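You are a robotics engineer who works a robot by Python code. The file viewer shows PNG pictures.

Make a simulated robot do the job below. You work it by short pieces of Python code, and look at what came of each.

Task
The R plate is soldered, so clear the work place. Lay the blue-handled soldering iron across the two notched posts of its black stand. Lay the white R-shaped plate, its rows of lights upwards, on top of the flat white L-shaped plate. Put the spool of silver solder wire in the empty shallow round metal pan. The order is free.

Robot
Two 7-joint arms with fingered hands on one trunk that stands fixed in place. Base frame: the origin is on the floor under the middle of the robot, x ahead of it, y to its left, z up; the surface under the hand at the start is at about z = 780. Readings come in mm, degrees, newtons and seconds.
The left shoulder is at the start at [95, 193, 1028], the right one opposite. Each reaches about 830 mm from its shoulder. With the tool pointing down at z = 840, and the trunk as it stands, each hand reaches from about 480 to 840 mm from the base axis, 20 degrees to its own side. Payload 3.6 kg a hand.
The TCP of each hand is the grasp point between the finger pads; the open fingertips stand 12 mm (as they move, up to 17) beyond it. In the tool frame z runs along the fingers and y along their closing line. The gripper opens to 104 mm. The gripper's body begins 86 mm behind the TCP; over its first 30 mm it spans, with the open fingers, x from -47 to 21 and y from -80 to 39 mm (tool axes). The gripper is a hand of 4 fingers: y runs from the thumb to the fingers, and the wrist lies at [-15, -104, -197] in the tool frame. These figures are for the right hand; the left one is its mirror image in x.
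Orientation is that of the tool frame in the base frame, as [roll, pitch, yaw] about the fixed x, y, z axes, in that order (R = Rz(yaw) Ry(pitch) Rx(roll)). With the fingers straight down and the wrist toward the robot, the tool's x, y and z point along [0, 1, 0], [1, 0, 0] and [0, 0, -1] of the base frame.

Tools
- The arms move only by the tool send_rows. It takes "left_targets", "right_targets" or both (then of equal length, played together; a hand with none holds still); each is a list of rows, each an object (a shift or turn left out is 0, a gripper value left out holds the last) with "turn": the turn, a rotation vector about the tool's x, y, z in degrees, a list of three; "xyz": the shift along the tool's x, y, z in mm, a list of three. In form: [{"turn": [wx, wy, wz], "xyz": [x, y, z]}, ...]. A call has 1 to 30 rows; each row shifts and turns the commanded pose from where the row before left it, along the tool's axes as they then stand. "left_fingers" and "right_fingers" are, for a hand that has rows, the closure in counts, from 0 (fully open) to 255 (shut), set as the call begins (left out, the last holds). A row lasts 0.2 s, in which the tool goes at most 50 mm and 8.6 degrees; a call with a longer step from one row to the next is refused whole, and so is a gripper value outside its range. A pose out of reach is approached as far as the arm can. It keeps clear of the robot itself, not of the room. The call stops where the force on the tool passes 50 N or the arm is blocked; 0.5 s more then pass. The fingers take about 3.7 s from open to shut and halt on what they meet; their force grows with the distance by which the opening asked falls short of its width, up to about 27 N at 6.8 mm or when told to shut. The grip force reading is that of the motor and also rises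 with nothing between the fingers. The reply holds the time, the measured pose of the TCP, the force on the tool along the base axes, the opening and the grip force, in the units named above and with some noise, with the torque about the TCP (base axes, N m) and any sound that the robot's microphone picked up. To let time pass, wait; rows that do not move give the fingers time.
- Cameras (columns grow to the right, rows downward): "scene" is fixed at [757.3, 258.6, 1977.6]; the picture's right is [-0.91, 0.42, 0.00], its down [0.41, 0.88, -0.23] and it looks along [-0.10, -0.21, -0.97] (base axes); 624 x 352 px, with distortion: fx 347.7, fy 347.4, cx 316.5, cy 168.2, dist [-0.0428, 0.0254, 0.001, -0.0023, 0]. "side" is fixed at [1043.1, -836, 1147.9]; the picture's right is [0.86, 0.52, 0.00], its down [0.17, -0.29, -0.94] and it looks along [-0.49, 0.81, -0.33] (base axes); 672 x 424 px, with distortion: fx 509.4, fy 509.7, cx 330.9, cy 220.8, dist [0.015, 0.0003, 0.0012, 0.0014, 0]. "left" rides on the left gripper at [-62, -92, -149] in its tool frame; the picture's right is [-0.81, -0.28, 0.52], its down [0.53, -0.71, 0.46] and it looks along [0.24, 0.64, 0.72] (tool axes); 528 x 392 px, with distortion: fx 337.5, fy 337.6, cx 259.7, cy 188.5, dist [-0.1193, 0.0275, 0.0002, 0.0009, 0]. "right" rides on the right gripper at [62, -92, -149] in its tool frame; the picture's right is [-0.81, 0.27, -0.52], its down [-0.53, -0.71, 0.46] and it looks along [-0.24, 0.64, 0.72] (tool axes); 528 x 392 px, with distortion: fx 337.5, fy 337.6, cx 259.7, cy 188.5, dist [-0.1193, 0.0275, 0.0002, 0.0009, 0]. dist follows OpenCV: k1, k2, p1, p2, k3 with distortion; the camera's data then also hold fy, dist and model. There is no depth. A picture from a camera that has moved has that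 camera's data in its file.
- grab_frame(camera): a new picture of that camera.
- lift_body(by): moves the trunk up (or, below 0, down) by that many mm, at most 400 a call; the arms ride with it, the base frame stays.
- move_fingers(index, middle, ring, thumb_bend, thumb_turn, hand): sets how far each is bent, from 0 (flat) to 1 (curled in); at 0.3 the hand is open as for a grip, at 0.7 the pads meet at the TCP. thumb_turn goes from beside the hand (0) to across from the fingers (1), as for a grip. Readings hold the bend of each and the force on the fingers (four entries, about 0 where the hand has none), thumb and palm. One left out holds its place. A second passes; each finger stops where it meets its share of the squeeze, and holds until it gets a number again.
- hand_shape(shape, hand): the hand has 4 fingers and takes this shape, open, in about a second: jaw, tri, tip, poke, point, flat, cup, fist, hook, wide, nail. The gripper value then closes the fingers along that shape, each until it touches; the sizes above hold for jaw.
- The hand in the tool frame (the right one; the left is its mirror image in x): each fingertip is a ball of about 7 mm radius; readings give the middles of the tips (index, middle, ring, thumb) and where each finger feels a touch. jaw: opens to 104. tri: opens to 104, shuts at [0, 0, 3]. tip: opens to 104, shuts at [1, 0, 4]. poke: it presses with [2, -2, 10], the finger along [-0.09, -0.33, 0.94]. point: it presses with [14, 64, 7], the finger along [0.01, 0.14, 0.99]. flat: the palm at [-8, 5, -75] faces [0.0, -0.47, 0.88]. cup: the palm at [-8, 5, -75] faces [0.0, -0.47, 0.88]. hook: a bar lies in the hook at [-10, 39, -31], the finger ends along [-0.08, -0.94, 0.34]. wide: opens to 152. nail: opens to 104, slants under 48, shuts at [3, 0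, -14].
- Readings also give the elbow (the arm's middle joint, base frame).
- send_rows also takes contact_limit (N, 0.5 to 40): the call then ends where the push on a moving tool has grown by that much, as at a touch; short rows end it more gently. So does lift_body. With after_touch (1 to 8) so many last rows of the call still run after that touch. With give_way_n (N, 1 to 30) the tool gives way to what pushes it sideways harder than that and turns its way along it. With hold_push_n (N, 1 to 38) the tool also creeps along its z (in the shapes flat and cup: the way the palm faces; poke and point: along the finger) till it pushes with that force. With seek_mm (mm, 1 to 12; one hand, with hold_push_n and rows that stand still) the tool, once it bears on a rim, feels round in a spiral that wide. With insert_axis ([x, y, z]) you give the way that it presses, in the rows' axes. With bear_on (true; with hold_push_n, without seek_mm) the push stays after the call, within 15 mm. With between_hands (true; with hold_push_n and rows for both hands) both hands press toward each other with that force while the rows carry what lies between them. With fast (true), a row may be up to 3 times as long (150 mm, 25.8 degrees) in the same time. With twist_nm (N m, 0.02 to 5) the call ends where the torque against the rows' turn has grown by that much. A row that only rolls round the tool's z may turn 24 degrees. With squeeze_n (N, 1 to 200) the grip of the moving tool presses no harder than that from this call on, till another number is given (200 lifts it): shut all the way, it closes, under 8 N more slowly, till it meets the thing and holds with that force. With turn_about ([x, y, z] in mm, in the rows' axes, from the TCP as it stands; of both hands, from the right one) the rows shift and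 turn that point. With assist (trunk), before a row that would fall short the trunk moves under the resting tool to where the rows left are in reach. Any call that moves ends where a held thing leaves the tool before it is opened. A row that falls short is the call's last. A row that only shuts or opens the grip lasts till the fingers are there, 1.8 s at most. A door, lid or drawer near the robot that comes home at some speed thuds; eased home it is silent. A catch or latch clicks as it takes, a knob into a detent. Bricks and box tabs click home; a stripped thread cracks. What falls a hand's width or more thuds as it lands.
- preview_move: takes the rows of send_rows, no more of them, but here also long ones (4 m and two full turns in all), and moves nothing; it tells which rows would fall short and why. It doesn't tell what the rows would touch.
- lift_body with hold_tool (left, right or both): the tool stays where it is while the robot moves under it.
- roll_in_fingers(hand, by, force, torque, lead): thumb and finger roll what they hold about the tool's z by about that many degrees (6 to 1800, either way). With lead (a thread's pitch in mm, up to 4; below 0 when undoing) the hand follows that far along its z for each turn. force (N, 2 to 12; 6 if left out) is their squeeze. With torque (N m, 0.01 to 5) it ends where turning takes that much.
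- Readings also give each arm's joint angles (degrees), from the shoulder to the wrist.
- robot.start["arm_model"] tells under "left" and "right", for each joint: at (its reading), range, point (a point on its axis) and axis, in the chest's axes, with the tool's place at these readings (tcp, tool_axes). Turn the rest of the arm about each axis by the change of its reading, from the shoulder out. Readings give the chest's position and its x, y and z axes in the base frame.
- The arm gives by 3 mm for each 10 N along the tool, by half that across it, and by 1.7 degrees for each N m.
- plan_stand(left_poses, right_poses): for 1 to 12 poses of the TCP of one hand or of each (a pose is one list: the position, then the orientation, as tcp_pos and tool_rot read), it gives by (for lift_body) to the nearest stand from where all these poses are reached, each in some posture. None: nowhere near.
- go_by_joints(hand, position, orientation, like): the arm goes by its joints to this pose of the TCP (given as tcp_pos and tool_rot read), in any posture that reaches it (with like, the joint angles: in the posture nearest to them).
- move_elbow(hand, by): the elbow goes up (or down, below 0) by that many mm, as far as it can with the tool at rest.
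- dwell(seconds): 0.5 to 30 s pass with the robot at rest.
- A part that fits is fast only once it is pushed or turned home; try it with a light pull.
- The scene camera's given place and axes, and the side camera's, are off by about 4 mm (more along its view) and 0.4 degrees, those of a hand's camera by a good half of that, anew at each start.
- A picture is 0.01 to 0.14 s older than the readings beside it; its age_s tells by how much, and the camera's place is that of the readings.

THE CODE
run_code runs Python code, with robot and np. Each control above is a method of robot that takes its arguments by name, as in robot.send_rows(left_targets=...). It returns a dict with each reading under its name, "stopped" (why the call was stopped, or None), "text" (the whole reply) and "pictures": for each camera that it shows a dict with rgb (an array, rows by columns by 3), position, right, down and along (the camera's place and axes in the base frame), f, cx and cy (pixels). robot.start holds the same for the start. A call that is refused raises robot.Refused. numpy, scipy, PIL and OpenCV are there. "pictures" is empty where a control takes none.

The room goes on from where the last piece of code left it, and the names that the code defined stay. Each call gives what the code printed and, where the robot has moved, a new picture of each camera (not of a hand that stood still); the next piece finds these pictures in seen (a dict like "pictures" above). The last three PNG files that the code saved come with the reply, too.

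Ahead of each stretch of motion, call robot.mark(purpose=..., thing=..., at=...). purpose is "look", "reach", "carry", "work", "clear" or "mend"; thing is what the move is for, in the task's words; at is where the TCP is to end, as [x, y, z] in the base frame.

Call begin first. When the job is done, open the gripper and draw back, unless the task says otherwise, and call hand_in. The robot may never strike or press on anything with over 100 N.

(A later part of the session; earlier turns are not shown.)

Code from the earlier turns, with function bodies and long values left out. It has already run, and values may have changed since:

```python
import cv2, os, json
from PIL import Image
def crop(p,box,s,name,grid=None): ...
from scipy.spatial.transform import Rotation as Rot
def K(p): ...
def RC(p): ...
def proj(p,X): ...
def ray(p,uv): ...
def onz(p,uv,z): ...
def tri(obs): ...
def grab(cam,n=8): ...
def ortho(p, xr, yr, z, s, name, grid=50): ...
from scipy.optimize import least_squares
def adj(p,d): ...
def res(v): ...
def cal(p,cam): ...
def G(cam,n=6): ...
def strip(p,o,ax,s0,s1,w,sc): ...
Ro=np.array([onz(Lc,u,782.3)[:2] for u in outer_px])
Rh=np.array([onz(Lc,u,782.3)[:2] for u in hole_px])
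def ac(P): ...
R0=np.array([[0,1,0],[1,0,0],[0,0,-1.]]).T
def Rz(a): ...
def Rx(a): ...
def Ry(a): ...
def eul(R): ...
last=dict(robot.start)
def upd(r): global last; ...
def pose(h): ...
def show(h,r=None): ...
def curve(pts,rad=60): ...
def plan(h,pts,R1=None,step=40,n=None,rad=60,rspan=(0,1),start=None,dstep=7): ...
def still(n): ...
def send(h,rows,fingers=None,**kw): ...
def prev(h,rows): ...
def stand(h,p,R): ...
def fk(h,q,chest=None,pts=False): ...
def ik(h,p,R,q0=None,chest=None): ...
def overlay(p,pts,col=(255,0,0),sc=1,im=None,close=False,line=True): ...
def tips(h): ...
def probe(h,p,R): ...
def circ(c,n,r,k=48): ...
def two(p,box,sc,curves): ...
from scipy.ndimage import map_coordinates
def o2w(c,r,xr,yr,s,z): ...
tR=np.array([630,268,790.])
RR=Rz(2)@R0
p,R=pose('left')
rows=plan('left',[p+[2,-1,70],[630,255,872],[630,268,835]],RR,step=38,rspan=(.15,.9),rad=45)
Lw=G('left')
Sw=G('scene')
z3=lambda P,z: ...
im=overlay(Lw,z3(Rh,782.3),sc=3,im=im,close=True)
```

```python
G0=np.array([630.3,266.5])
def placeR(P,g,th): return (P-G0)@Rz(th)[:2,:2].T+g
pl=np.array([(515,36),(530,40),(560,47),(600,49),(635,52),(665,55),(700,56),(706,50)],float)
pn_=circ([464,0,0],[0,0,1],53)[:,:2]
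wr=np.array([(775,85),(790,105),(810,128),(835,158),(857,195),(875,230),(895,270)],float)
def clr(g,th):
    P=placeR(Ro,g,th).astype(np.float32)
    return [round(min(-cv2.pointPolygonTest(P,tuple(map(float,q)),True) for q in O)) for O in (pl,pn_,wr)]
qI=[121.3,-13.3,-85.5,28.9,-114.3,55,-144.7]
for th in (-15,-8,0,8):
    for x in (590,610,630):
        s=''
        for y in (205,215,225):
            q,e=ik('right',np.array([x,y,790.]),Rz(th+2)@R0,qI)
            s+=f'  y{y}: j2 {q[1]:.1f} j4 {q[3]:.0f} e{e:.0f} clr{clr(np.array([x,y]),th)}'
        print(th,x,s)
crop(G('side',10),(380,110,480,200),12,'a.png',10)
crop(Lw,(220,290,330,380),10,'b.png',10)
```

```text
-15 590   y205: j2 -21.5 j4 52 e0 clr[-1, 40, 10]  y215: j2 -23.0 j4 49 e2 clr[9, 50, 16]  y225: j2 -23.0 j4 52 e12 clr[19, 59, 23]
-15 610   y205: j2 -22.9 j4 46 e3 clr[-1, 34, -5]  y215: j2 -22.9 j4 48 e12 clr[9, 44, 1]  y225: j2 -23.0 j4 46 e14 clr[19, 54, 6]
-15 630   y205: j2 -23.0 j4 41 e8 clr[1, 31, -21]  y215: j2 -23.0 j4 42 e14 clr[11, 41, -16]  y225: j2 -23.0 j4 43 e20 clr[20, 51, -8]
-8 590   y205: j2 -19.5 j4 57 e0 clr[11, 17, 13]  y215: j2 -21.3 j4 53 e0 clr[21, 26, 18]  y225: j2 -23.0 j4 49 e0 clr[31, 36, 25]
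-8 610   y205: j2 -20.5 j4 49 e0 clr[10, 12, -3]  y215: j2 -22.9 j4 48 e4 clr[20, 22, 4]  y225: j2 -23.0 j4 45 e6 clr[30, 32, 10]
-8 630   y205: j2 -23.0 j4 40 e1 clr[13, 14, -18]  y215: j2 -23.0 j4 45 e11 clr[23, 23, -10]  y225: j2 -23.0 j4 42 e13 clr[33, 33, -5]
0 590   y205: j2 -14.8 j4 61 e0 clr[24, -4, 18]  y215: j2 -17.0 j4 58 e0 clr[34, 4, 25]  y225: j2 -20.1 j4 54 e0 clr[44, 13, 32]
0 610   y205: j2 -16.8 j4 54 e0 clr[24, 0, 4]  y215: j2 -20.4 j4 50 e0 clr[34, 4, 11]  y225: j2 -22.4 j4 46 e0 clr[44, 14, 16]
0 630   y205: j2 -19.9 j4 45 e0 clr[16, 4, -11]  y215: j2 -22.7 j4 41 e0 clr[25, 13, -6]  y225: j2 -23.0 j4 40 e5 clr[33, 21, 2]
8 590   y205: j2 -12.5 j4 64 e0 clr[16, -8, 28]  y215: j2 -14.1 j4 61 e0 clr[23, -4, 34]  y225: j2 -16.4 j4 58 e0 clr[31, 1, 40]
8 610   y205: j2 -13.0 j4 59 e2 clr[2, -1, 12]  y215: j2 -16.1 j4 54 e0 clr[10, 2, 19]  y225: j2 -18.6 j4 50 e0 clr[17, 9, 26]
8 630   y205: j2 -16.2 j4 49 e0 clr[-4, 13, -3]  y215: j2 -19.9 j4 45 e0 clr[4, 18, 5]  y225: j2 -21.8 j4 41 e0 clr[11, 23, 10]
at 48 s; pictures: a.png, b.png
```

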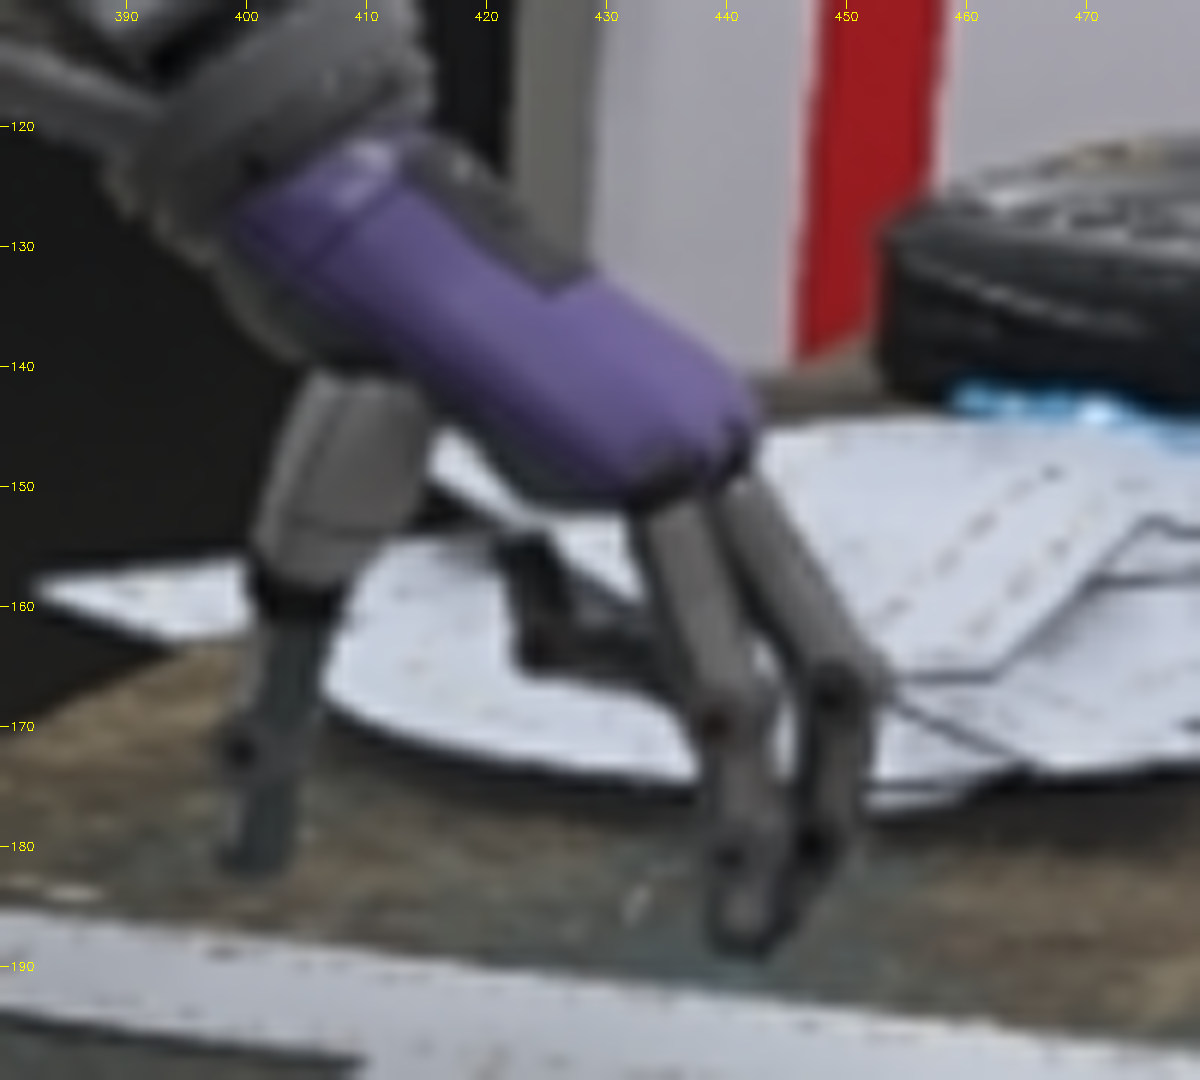

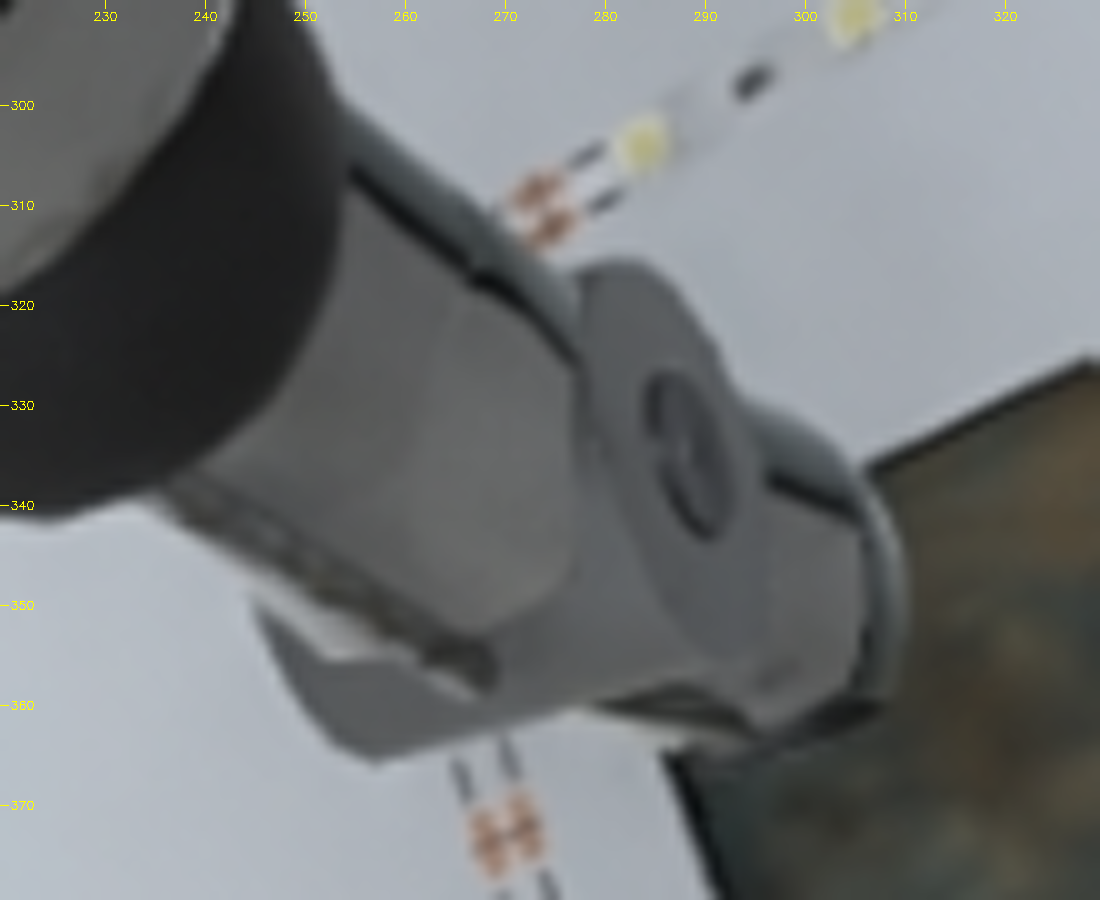

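```python
r=upd(robot.hand_shape(shape='nail',hand='left')); show('left',r)
r=send('left',plan('left',[[630,267.5,803]],RR,n=4),fingers=40)
crop(G('side',10),(380,120,480,215),10,'a.png',10)
Lw=G('left');im=overlay(Lw,z3(Ro,782.3),sc=3,close=True);im=overlay(Lw,z3(Rh,782.3),sc=3,im=im,close=True);im=overlay(Lw,tips('left'),(0,255,0),3,im,line=False);Image.fromarray(im).save('b.png')
print(tips('left').round(1))
```

```text
t 48.9 stopped None
   tcp_pos [628.6, 267.5, 834.5]
   tool_rot [179.9, -0.2, 92.1]
   ft_force [-0.6, 0.3, 0.0]
   ft_torque [0.0, 0.03, 0.01]
   opening 91.7
   grip_force 0.1
   bend [0.32, 0.9, 0.95, 0.34, 0.98]
   finger forces [0.0, 0.1, 0.1, 0.1, 0.0, 0.0]
   fingertips [[-0.2, 58.4, 2.4], [8.8, -3.6, -42.9], [25.3, -7.2, -56.1], [0.3, -59.2, 2.2]]
   joint angles [129.8, 58.0, -94.2, 98.5, 64.0, -62.3, 49.7]
   elbow [283.0, 440.9, 1036.9]
   | chest position: [78.2, -0.1, 1040.3]
t 50.3 stopped None
   tcp_pos [629.8, 267.6, 805.3]
   tool_rot [-179.9, 0.1, 92.1]
   ft_force [-1.1, 0.8, -0.4]
   ft_torque [-0.01, -0.02, 0.03]
   opening 89.9
   grip_force 0.0
   bend [0.39, 0.94, 0.96, 0.35, 0.99]
   finger forces [0.1, 0.0, 0.0, 0.0, 0.0, 0.0]
   fingertips [[-0.3, 45.3, 4.8], [9.6, -4.4, -48.0], [25.3, -7.2, -56.1], [-0.5, -47.6, 5.8]]
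   joint angles [126.0, 57.7, -94.7, 97.4, 61.5, -59.0, 50.8]
   elbow [285.7, 438.5, 1027.8]
   | left joints allow a turn about the tool's z of: [100.0, -130.0]
   | chest position: [78.2, -0.1, 1040.3]
[[675.1 269.  800.4]
 [625.1 277.1 853.3]
 [621.8 292.7 861.4]
 [582.2 265.3 799.6]]
at 50 s; pictures: scene, left, side, a.png, b.png
```

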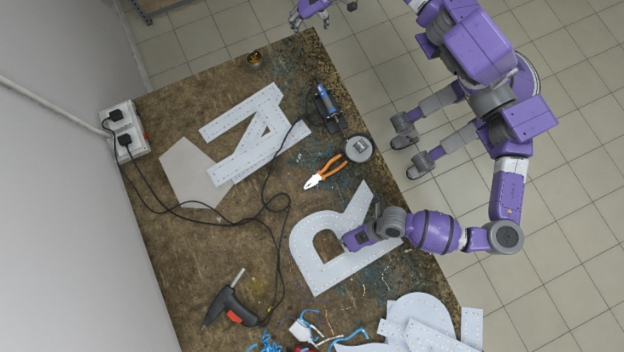

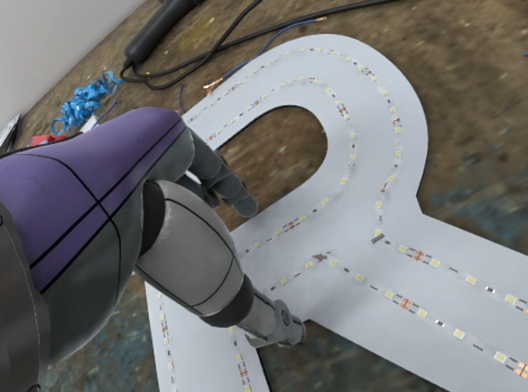

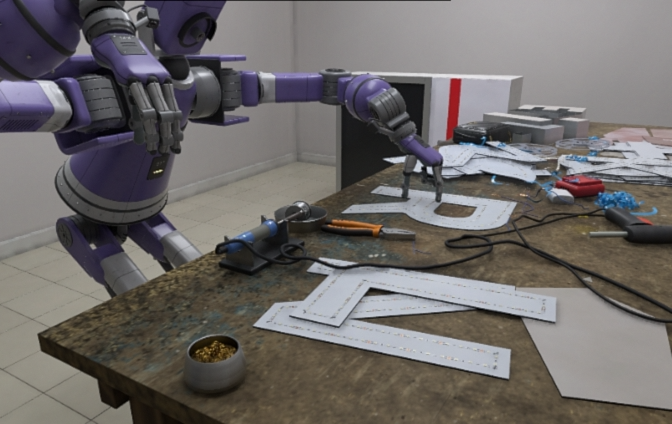

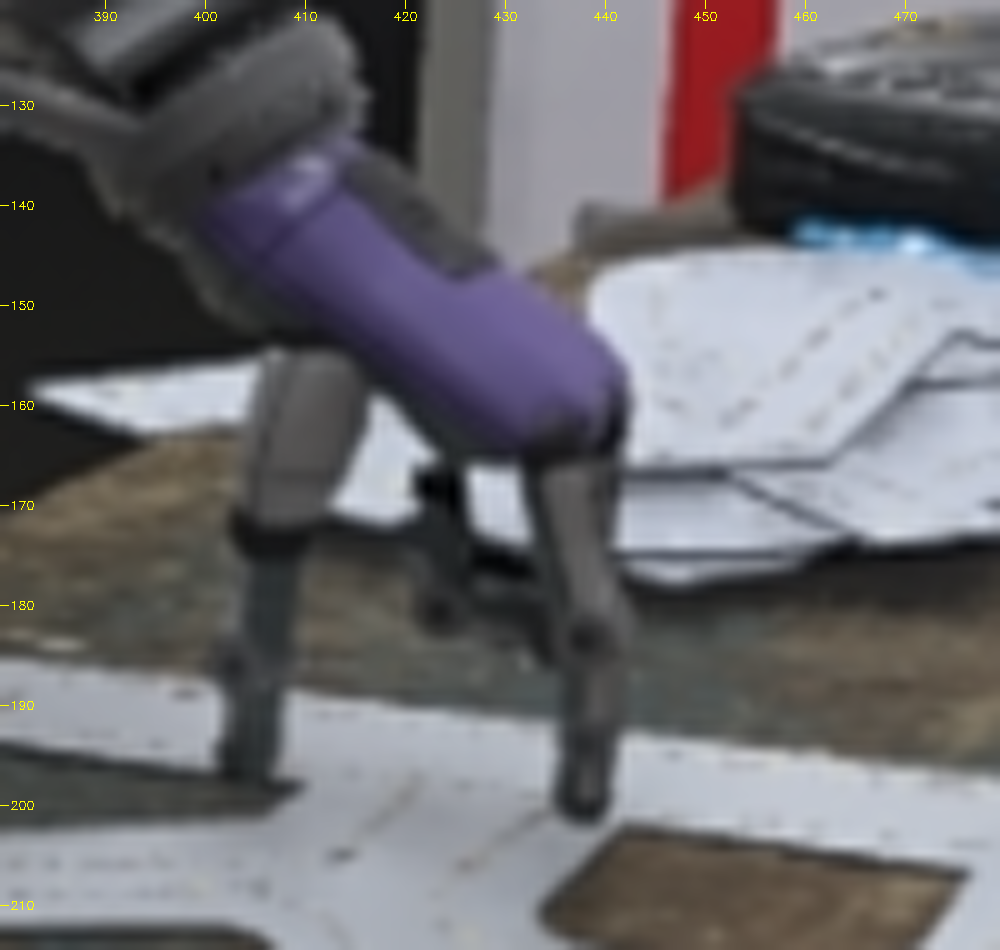

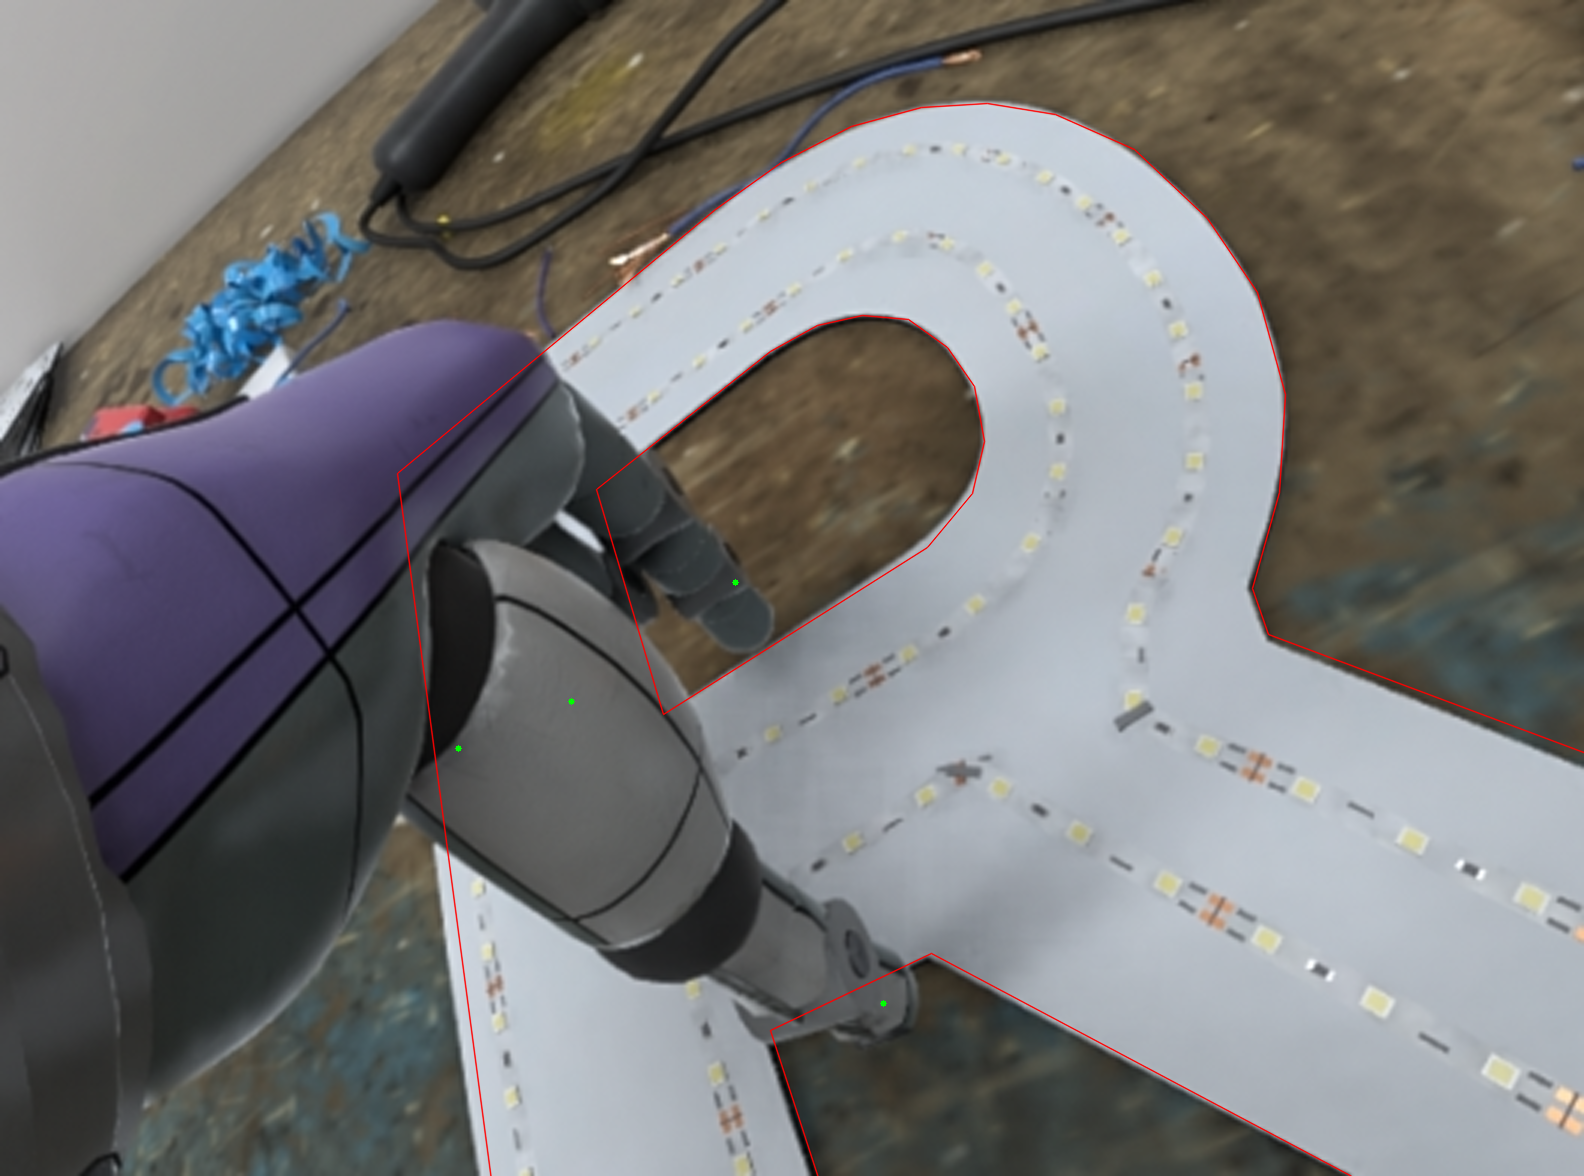

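```python
r=robot.grab_frame(camera='left');print(r.keys());print(r['text'])
r=robot.preview_move(left_targets=still(1));print(r['text'])
Dw=G('side');print(tri([(Lw,(248,207)),(Dw,(437.6,199))]),tri([(Lw,(293,333)),(Dw,(404,195))]))
print(proj(Dw,tips('left')))
```

```text
dict_keys(['stopped', 'text', 'taken', 'pictures'])
taken
every row is in reach
left fingertips at the last pose, as now bent (base frame): [[676.0, 269.0, 799.0], [626.0, 277.0, 852.0], [622.0, 293.0, 860.0], [583.0, 266.0, 801.0]]
(array([667.3, 271. , 797.1]), [array([-0.4, -0.2]), array([-0.1,  0.1])]) (array([584.2, 267.5, 795.2]), [array([-0.2, -0.1]), array([-0.1,  0. ])])
[[440.50331174 198.42314786]
 [422.85379342 172.85936996]
 [424.16078107 167.99248368]
 [402.90345749 193.36063521]]
at 50 s; pictures: scene, side
```

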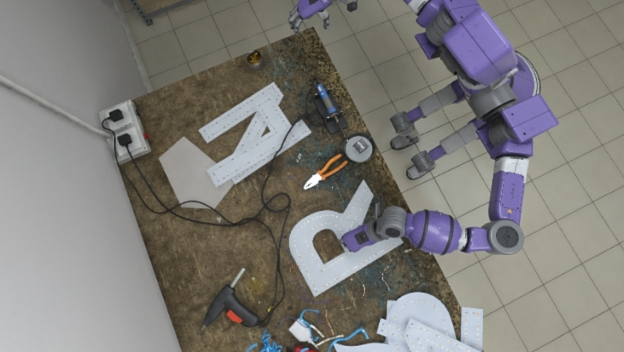

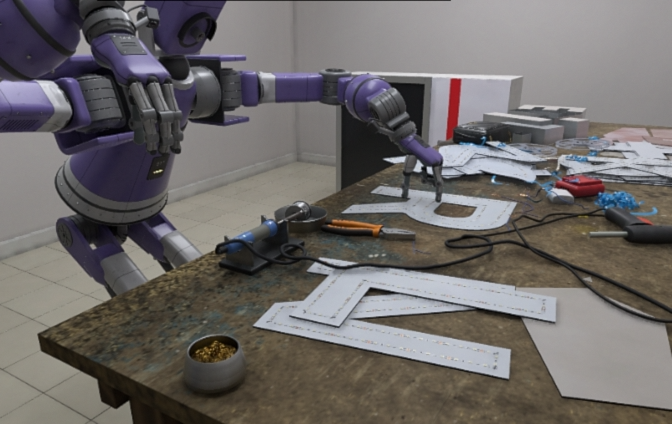

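```python
r=send('left',plan('left',[[632.5,267.5,796],[632.5,267.5,786]],RR,n=7,rad=5),fingers=18,contact_limit=3)
Dw=G('side',10);crop(Dw,(380,120,480,215),10,'a.png',10)
def touches(h):
    p,R=pose(h); t=last.get(h+'_touch') or []
    return [p+R@np.array(x,float) for x in t if x is not None and not isinstance(x,str)]
def view(h,name='b.png',outl=None):
    W=G(h); im=overlay(W,tips(h),(0,255,0),3,line=False)
    if outl is not None:
        for P in outl: im=overlay(W,P,sc=3,im=im,close=True)
    Image.fromarray(im).save(name); return W
Lw=view('left',outl=[z3(Ro,782.3),z3(Rh,782.3)])
print(tips('left').round(1)); print(r.get('left_touch'))
```

```text
t 52.2 stopped stopped in row 7 (left hand): the force on the tool changed by as much as was asked; the commanded pose now lies on the row's line, as far along as the tool got
   tcp_pos [632.7, 266.9, 789.8]
   tool_rot [-179.9, 0.1, 92.1]
   ft_force [-0.1, 1.0, 0.2]
   ft_torque [-0.02, -0.02, -0.04]
   opening 91.5
   grip_force 0.1
   bend [0.33, 0.93, 0.95, 0.35, 0.98]
   finger forces [0.8, 0.1, 0.0, 0.1, 0.7, 0.0]
   fingertips [[0.2, 55.1, 3.4], [9.2, -4.3, -46.9], [25.1, -7.6, -55.2], [-0.1, -56.3, 1.7]]
   joint angles [124.1, 57.1, -94.7, 96.3, 60.1, -57.4, 51.3]
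   elbow [289.7, 438.6, 1019.5]
   | left_touch: [[0.1, 55.1, 8.8], -, -, [0.3, -55.7, 10.6]]
   | left joints allow a turn about the tool's z of: [100.0, -130.0]
   | chest position: [78.0, -0.1, 1040.3]
   | stopped in row 7 (left hand): the force on the tool changed by as much as was asked; the commanded pose now lies on the row's line, as far along as the tool got
[[687.7 269.1 786.3]
 [628.1 276.  836.7]
 [624.3 291.8 845. ]
 [576.4 264.7 788.2]]
[[0.1, 55.1, 8.8], None, None, [0.3, -55.7, 10.6]]
at 52 s; pictures: scene, left, side, a.png, b.png
```

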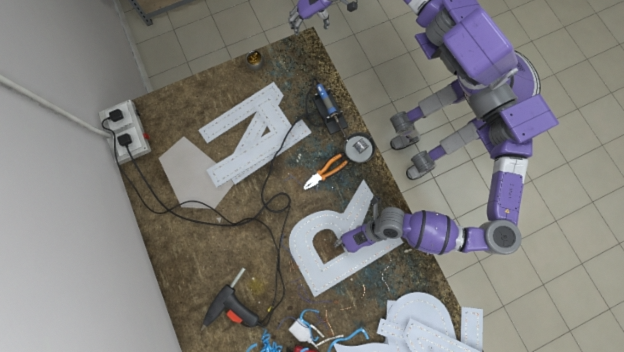

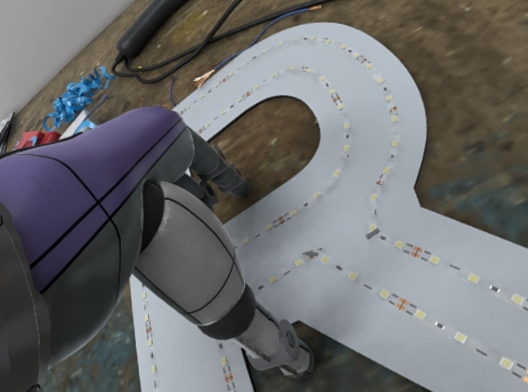

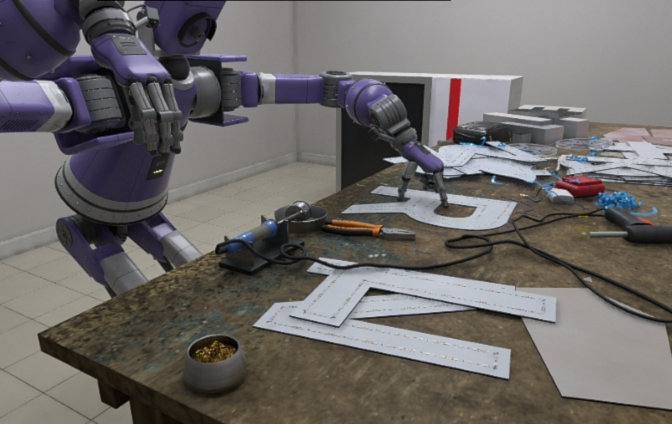

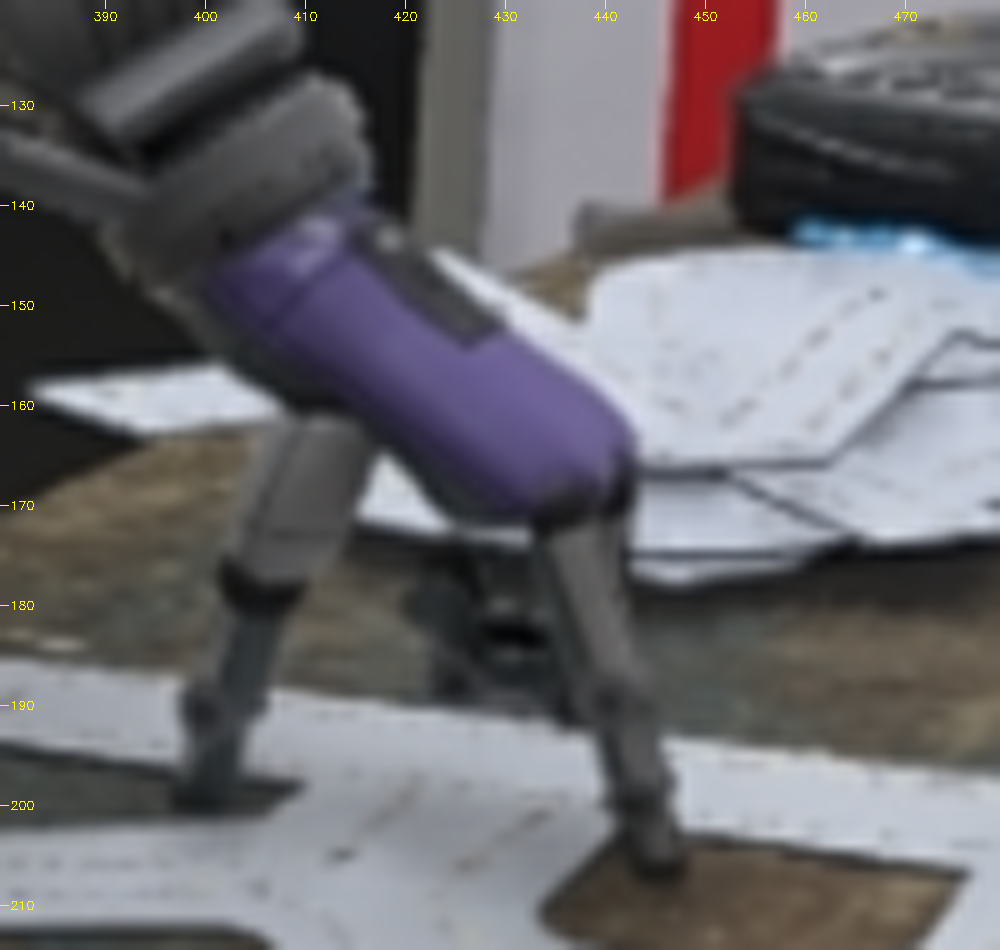

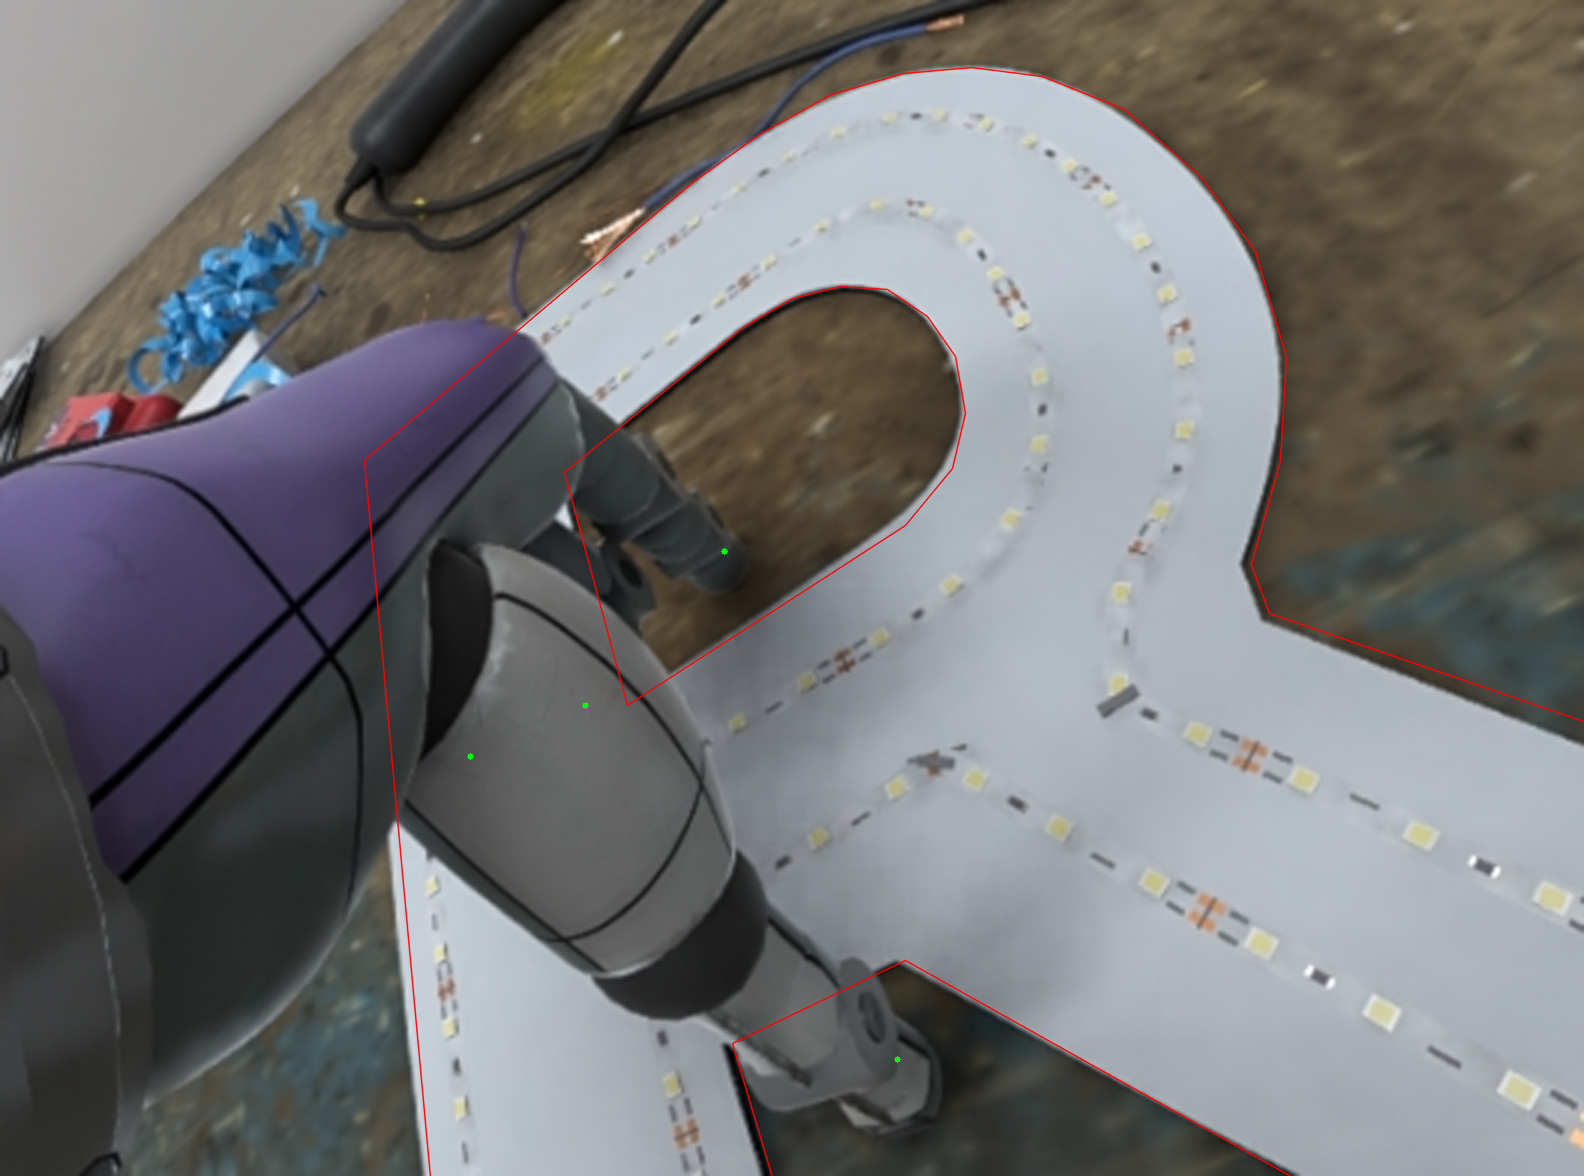

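```python
r=send('left',[dict(xyz=[0.3,-0.6,0])]*3+still(5),fingers=255,squeeze_n=10,hold_push_n=3)
Dw=G('side',10);crop(Dw,(380,120,480,215),10,'a.png',10)
Lw=view('left',outl=[z3(Ro,782.3),z3(Rh,782.3)])
print(tips('left').round(1)); print(np.round(touches('left'),1))
```

```text
t 54.8 stopped stopped in row 5 (left hand): the held thing left the tool; the commanded pose is now the measured one
   tcp_pos [629.4, 268.8, 789.9]
   tool_rot [-179.9, 0.1, 92.1]
   ft_force [-1.0, 0.4, -0.9]
   ft_torque [0.0, 0.0, -0.01]
   opening 8.3
   grip_force 10.1
   bend [0.77, 1.0, 1.0, 0.51, 1.0]
   finger forces [0.0, 0.1, 0.0, 0.0, 0.0, 0.0]
   fingertips [[-5.1, 5.2, -17.2], [8.8, -2.0, -57.9], [24.8, -4.5, -64.5], [-3.1, -6.9, -18.3]]
   joint angles [124.0, 57.5, -94.6, 96.9, 59.9, -57.5, 51.5]
   elbow [288.8, 438.2, 1019.5]
   | left_mean force: [0.23, -0.93, -0.03]
   | right_mean force: [0.26, -0.18, 0.19]
   | left joints allow a turn about the tool's z of: [100.0, -130.0]
   | chest position: [78.2, -0.1, 1040.3]
   | stopped in row 5 (left hand): the held thing left the tool; the commanded pose is now the measured one
[[634.8 263.9 807.1]
 [627.2 277.6 847.8]
 [624.1 293.5 854.4]
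 [622.6 265.5 808.2]]
[[684.4 270.9 781. ]
 [573.7 267.  779.4]]
at 55 s; pictures: scene, left, side, a.png, b.png
```

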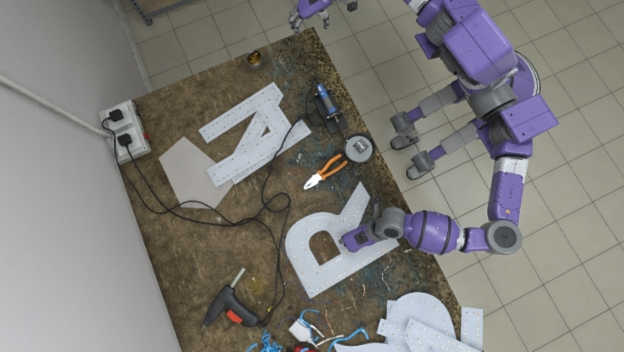

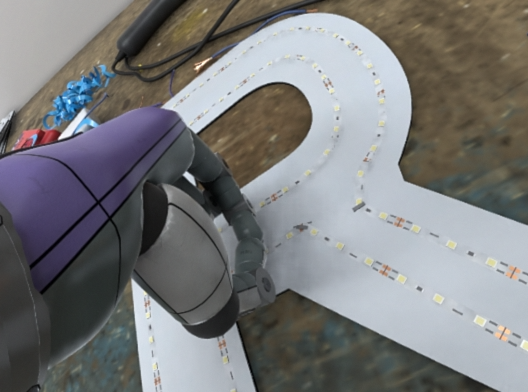

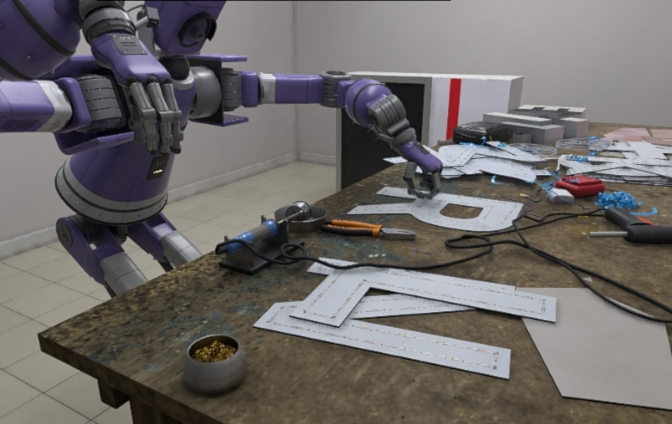

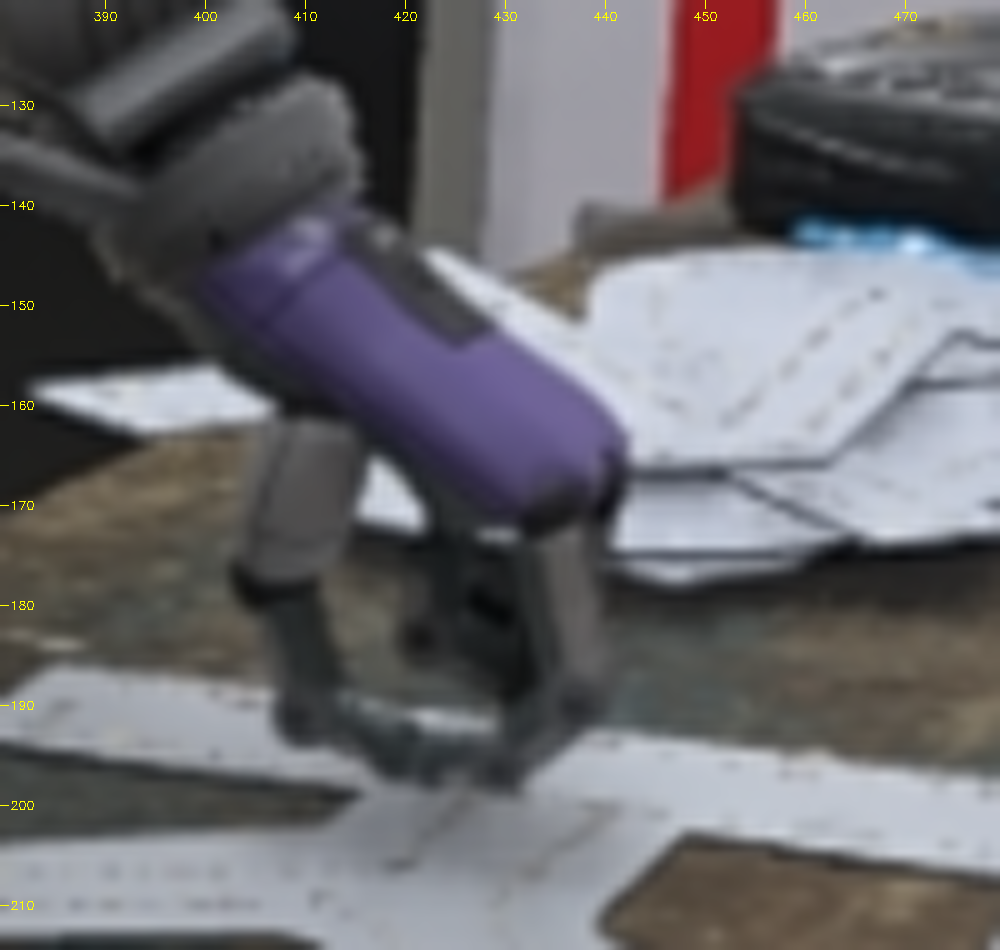

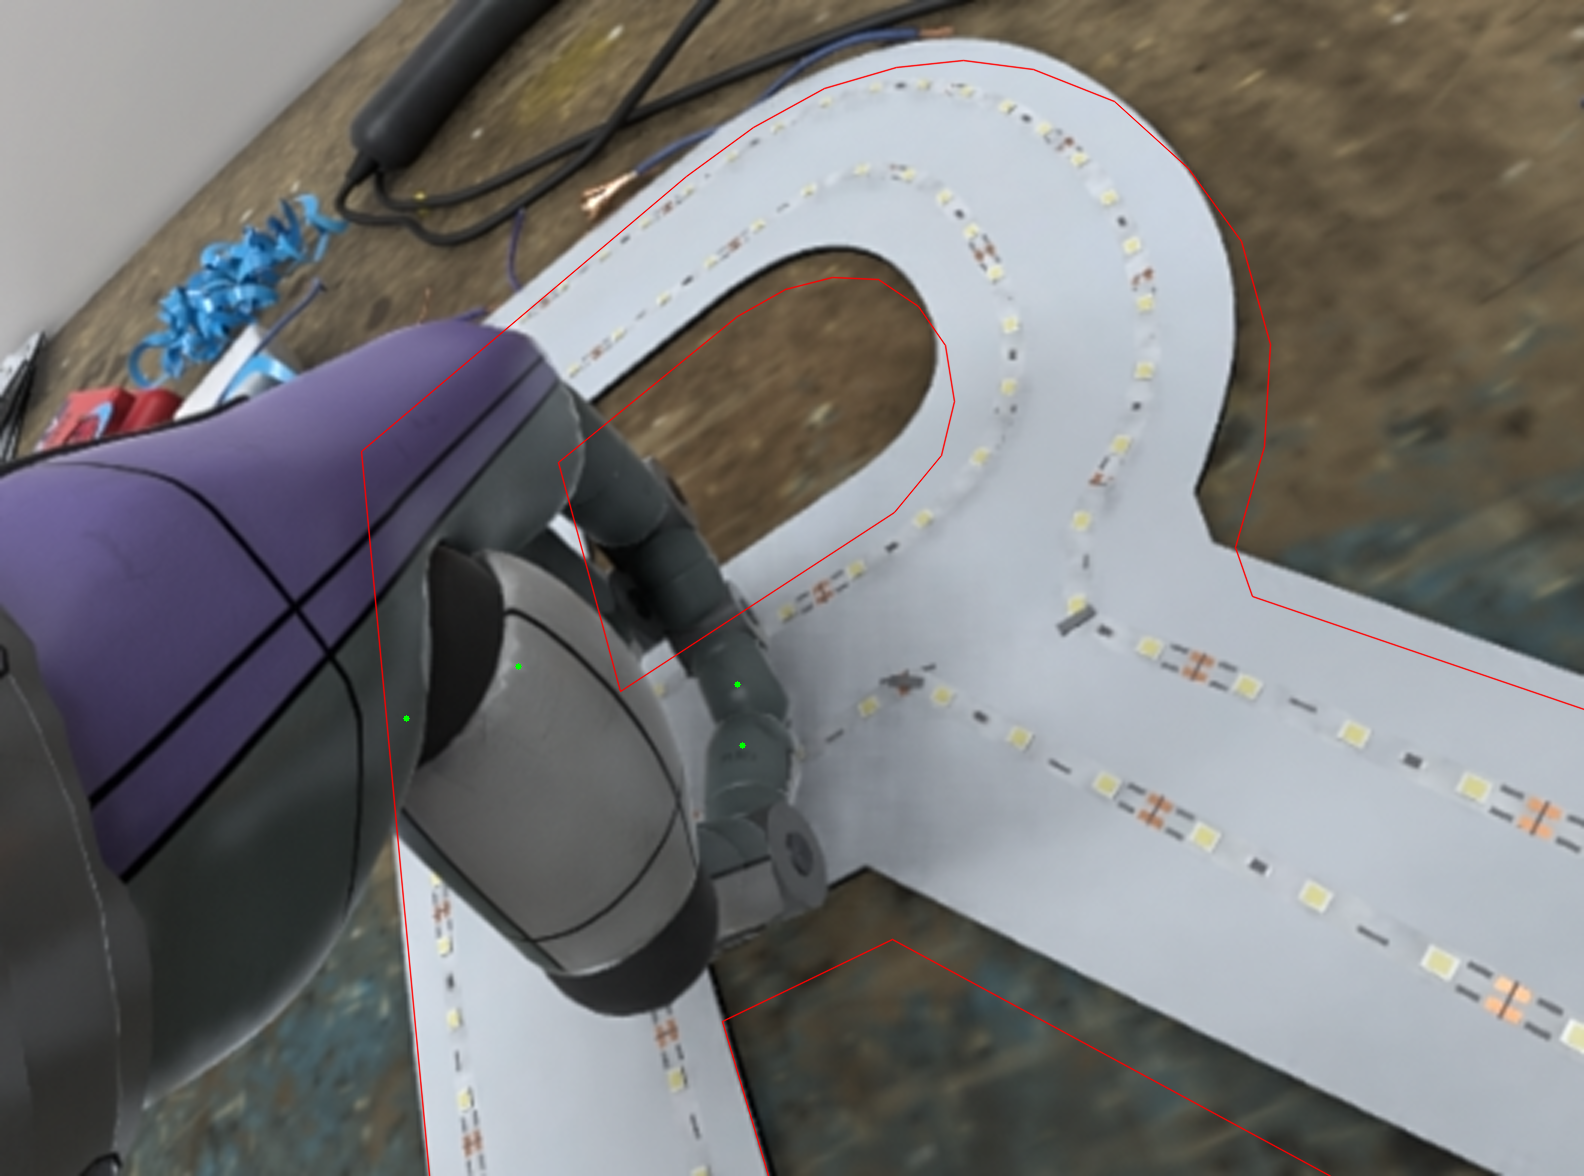

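```python
def samp(P,hole=False,d=6):
    out=[];sg=np.sign(cv2.contourArea(P.astype(np.float32),True))*(-1 if hole else 1)
    for a,b in zip(P,np.roll(P,-1,0)):
        l=np.linalg.norm(b-a);t=(b-a)/l;n=sg*np.array([t[1],-t[0]])
        for s in np.arange(d/2,l,d): out.append(np.r_[a+t*s-G0,0,n,0])
    return np.array(out)
SM=np.vstack([samp(Ro),samp(Rh,True)])
def Tm(v): return Rot.from_euler('xyz',v[3:],degrees=True).as_matrix(),np.array(v[:3])
def outl(v):
    M,t=Tm(v); return [z3(P-G0,0)@M.T+t for P in (Ro,Rh)]
def fitR(v,pics,free=(0,1,5),rng=(14,7,4,3),thr=25):
    v=np.array(v,float);free=list(free)
    for w in rng:
        M,t=Tm(v);X=SM[:,:3]@M.T+t;N=SM[:,3:]@M.T;ob=[]
        for p in pics:
            g=p['rgb'][:,:,2].astype(float);H,W=g.shape
            c=(X-p['position'])@RC(p).T
            u=proj(p,X);T=proj(p,X+np.cross(N,M[:,2]))-u;n=np.c_[T[:,1],-T[:,0]];n/=np.linalg.norm(n,axis=1)[:,None]
            dn=((proj(p,X+N)-u)*n).sum(1);n*=np.sign(dn)[:,None]
            ok=(c[:,2]>20)&(np.hypot(c[:,0],c[:,1])<1.2*c[:,2])&(u[:,0]>5)&(u[:,0]<W-6)&(u[:,1]>5)&(u[:,1]<H-6)
            I=[];U=[]
            for i in np.where(ok)[0]:
                k=max(2.,w*abs(dn[i]));s=np.arange(-k,k+.01,.2)
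                f=lambda o:map_coordinates(g,[u[i,1]+(s+o)*n[i,1],u[i,0]+(s+o)*n[i,0]],order=1,mode='nearest')
                a=f(-1);d=a-f(1);d[f(-2)<130]=0;j=d.argmax()
                if d[j]>thr and 0<j<len(s)-1: I.append(i);U.append(u[i]+s[j]*n[i])
            if I: ob.append((p,np.array(I),np.array(U),n[I]))
        def res(x):
            vv=v.copy();vv[free]=x;M,t=Tm(vv)
            return np.concatenate([((proj(p,SM[I,:3]@M.T+t)-U)*n).sum(1) for p,I,U,n in ob])
        s=least_squares(res,v[free],loss='cauchy',f_scale=.7);v[free]=s.x
    print('fit',v.round(2),[len(o[1]) for o in ob],np.median(abs(s.fun)).round(2));return v
Sw=G('scene')
vR=fitR([645,267,782.3,0,0,0],[Lw,Sw,Dw]);fitR(vR,[Lw]);fitR(vR,[Sw]);fitR(vR,[Lw,Sw,Dw],free=range(6))
def draw(p,v,sc):
    im=None
    for P in outl(v): im=overlay(p,P,sc=sc,im=im,close=True)
    return im
Image.fromarray(draw(Lw,vR,2)).save('a.png');ortho(Sw,(400,1050),(-100,550),782,1.5,'b.png');
```

```text
fit [ 6.4440e+02  2.6651e+02  7.8230e+02  0.0000e+00  0.0000e+00 -6.6000e-01] [145, 246, 262] 0.2
fit [ 6.4424e+02  2.6645e+02  7.8230e+02  0.0000e+00  0.0000e+00 -6.8000e-01] [145] 0.4
fit [ 6.4488e+02  2.6648e+02  7.8230e+02  0.0000e+00  0.0000e+00 -4.8000e-01] [246] 0.19
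fit [ 6.4449e+02  2.6648e+02  7.8219e+02  1.2000e-01  7.0000e-02 -6.9000e-01] [145, 247, 262] 0.2
at 55 s; pictures: a.png, b.png
```

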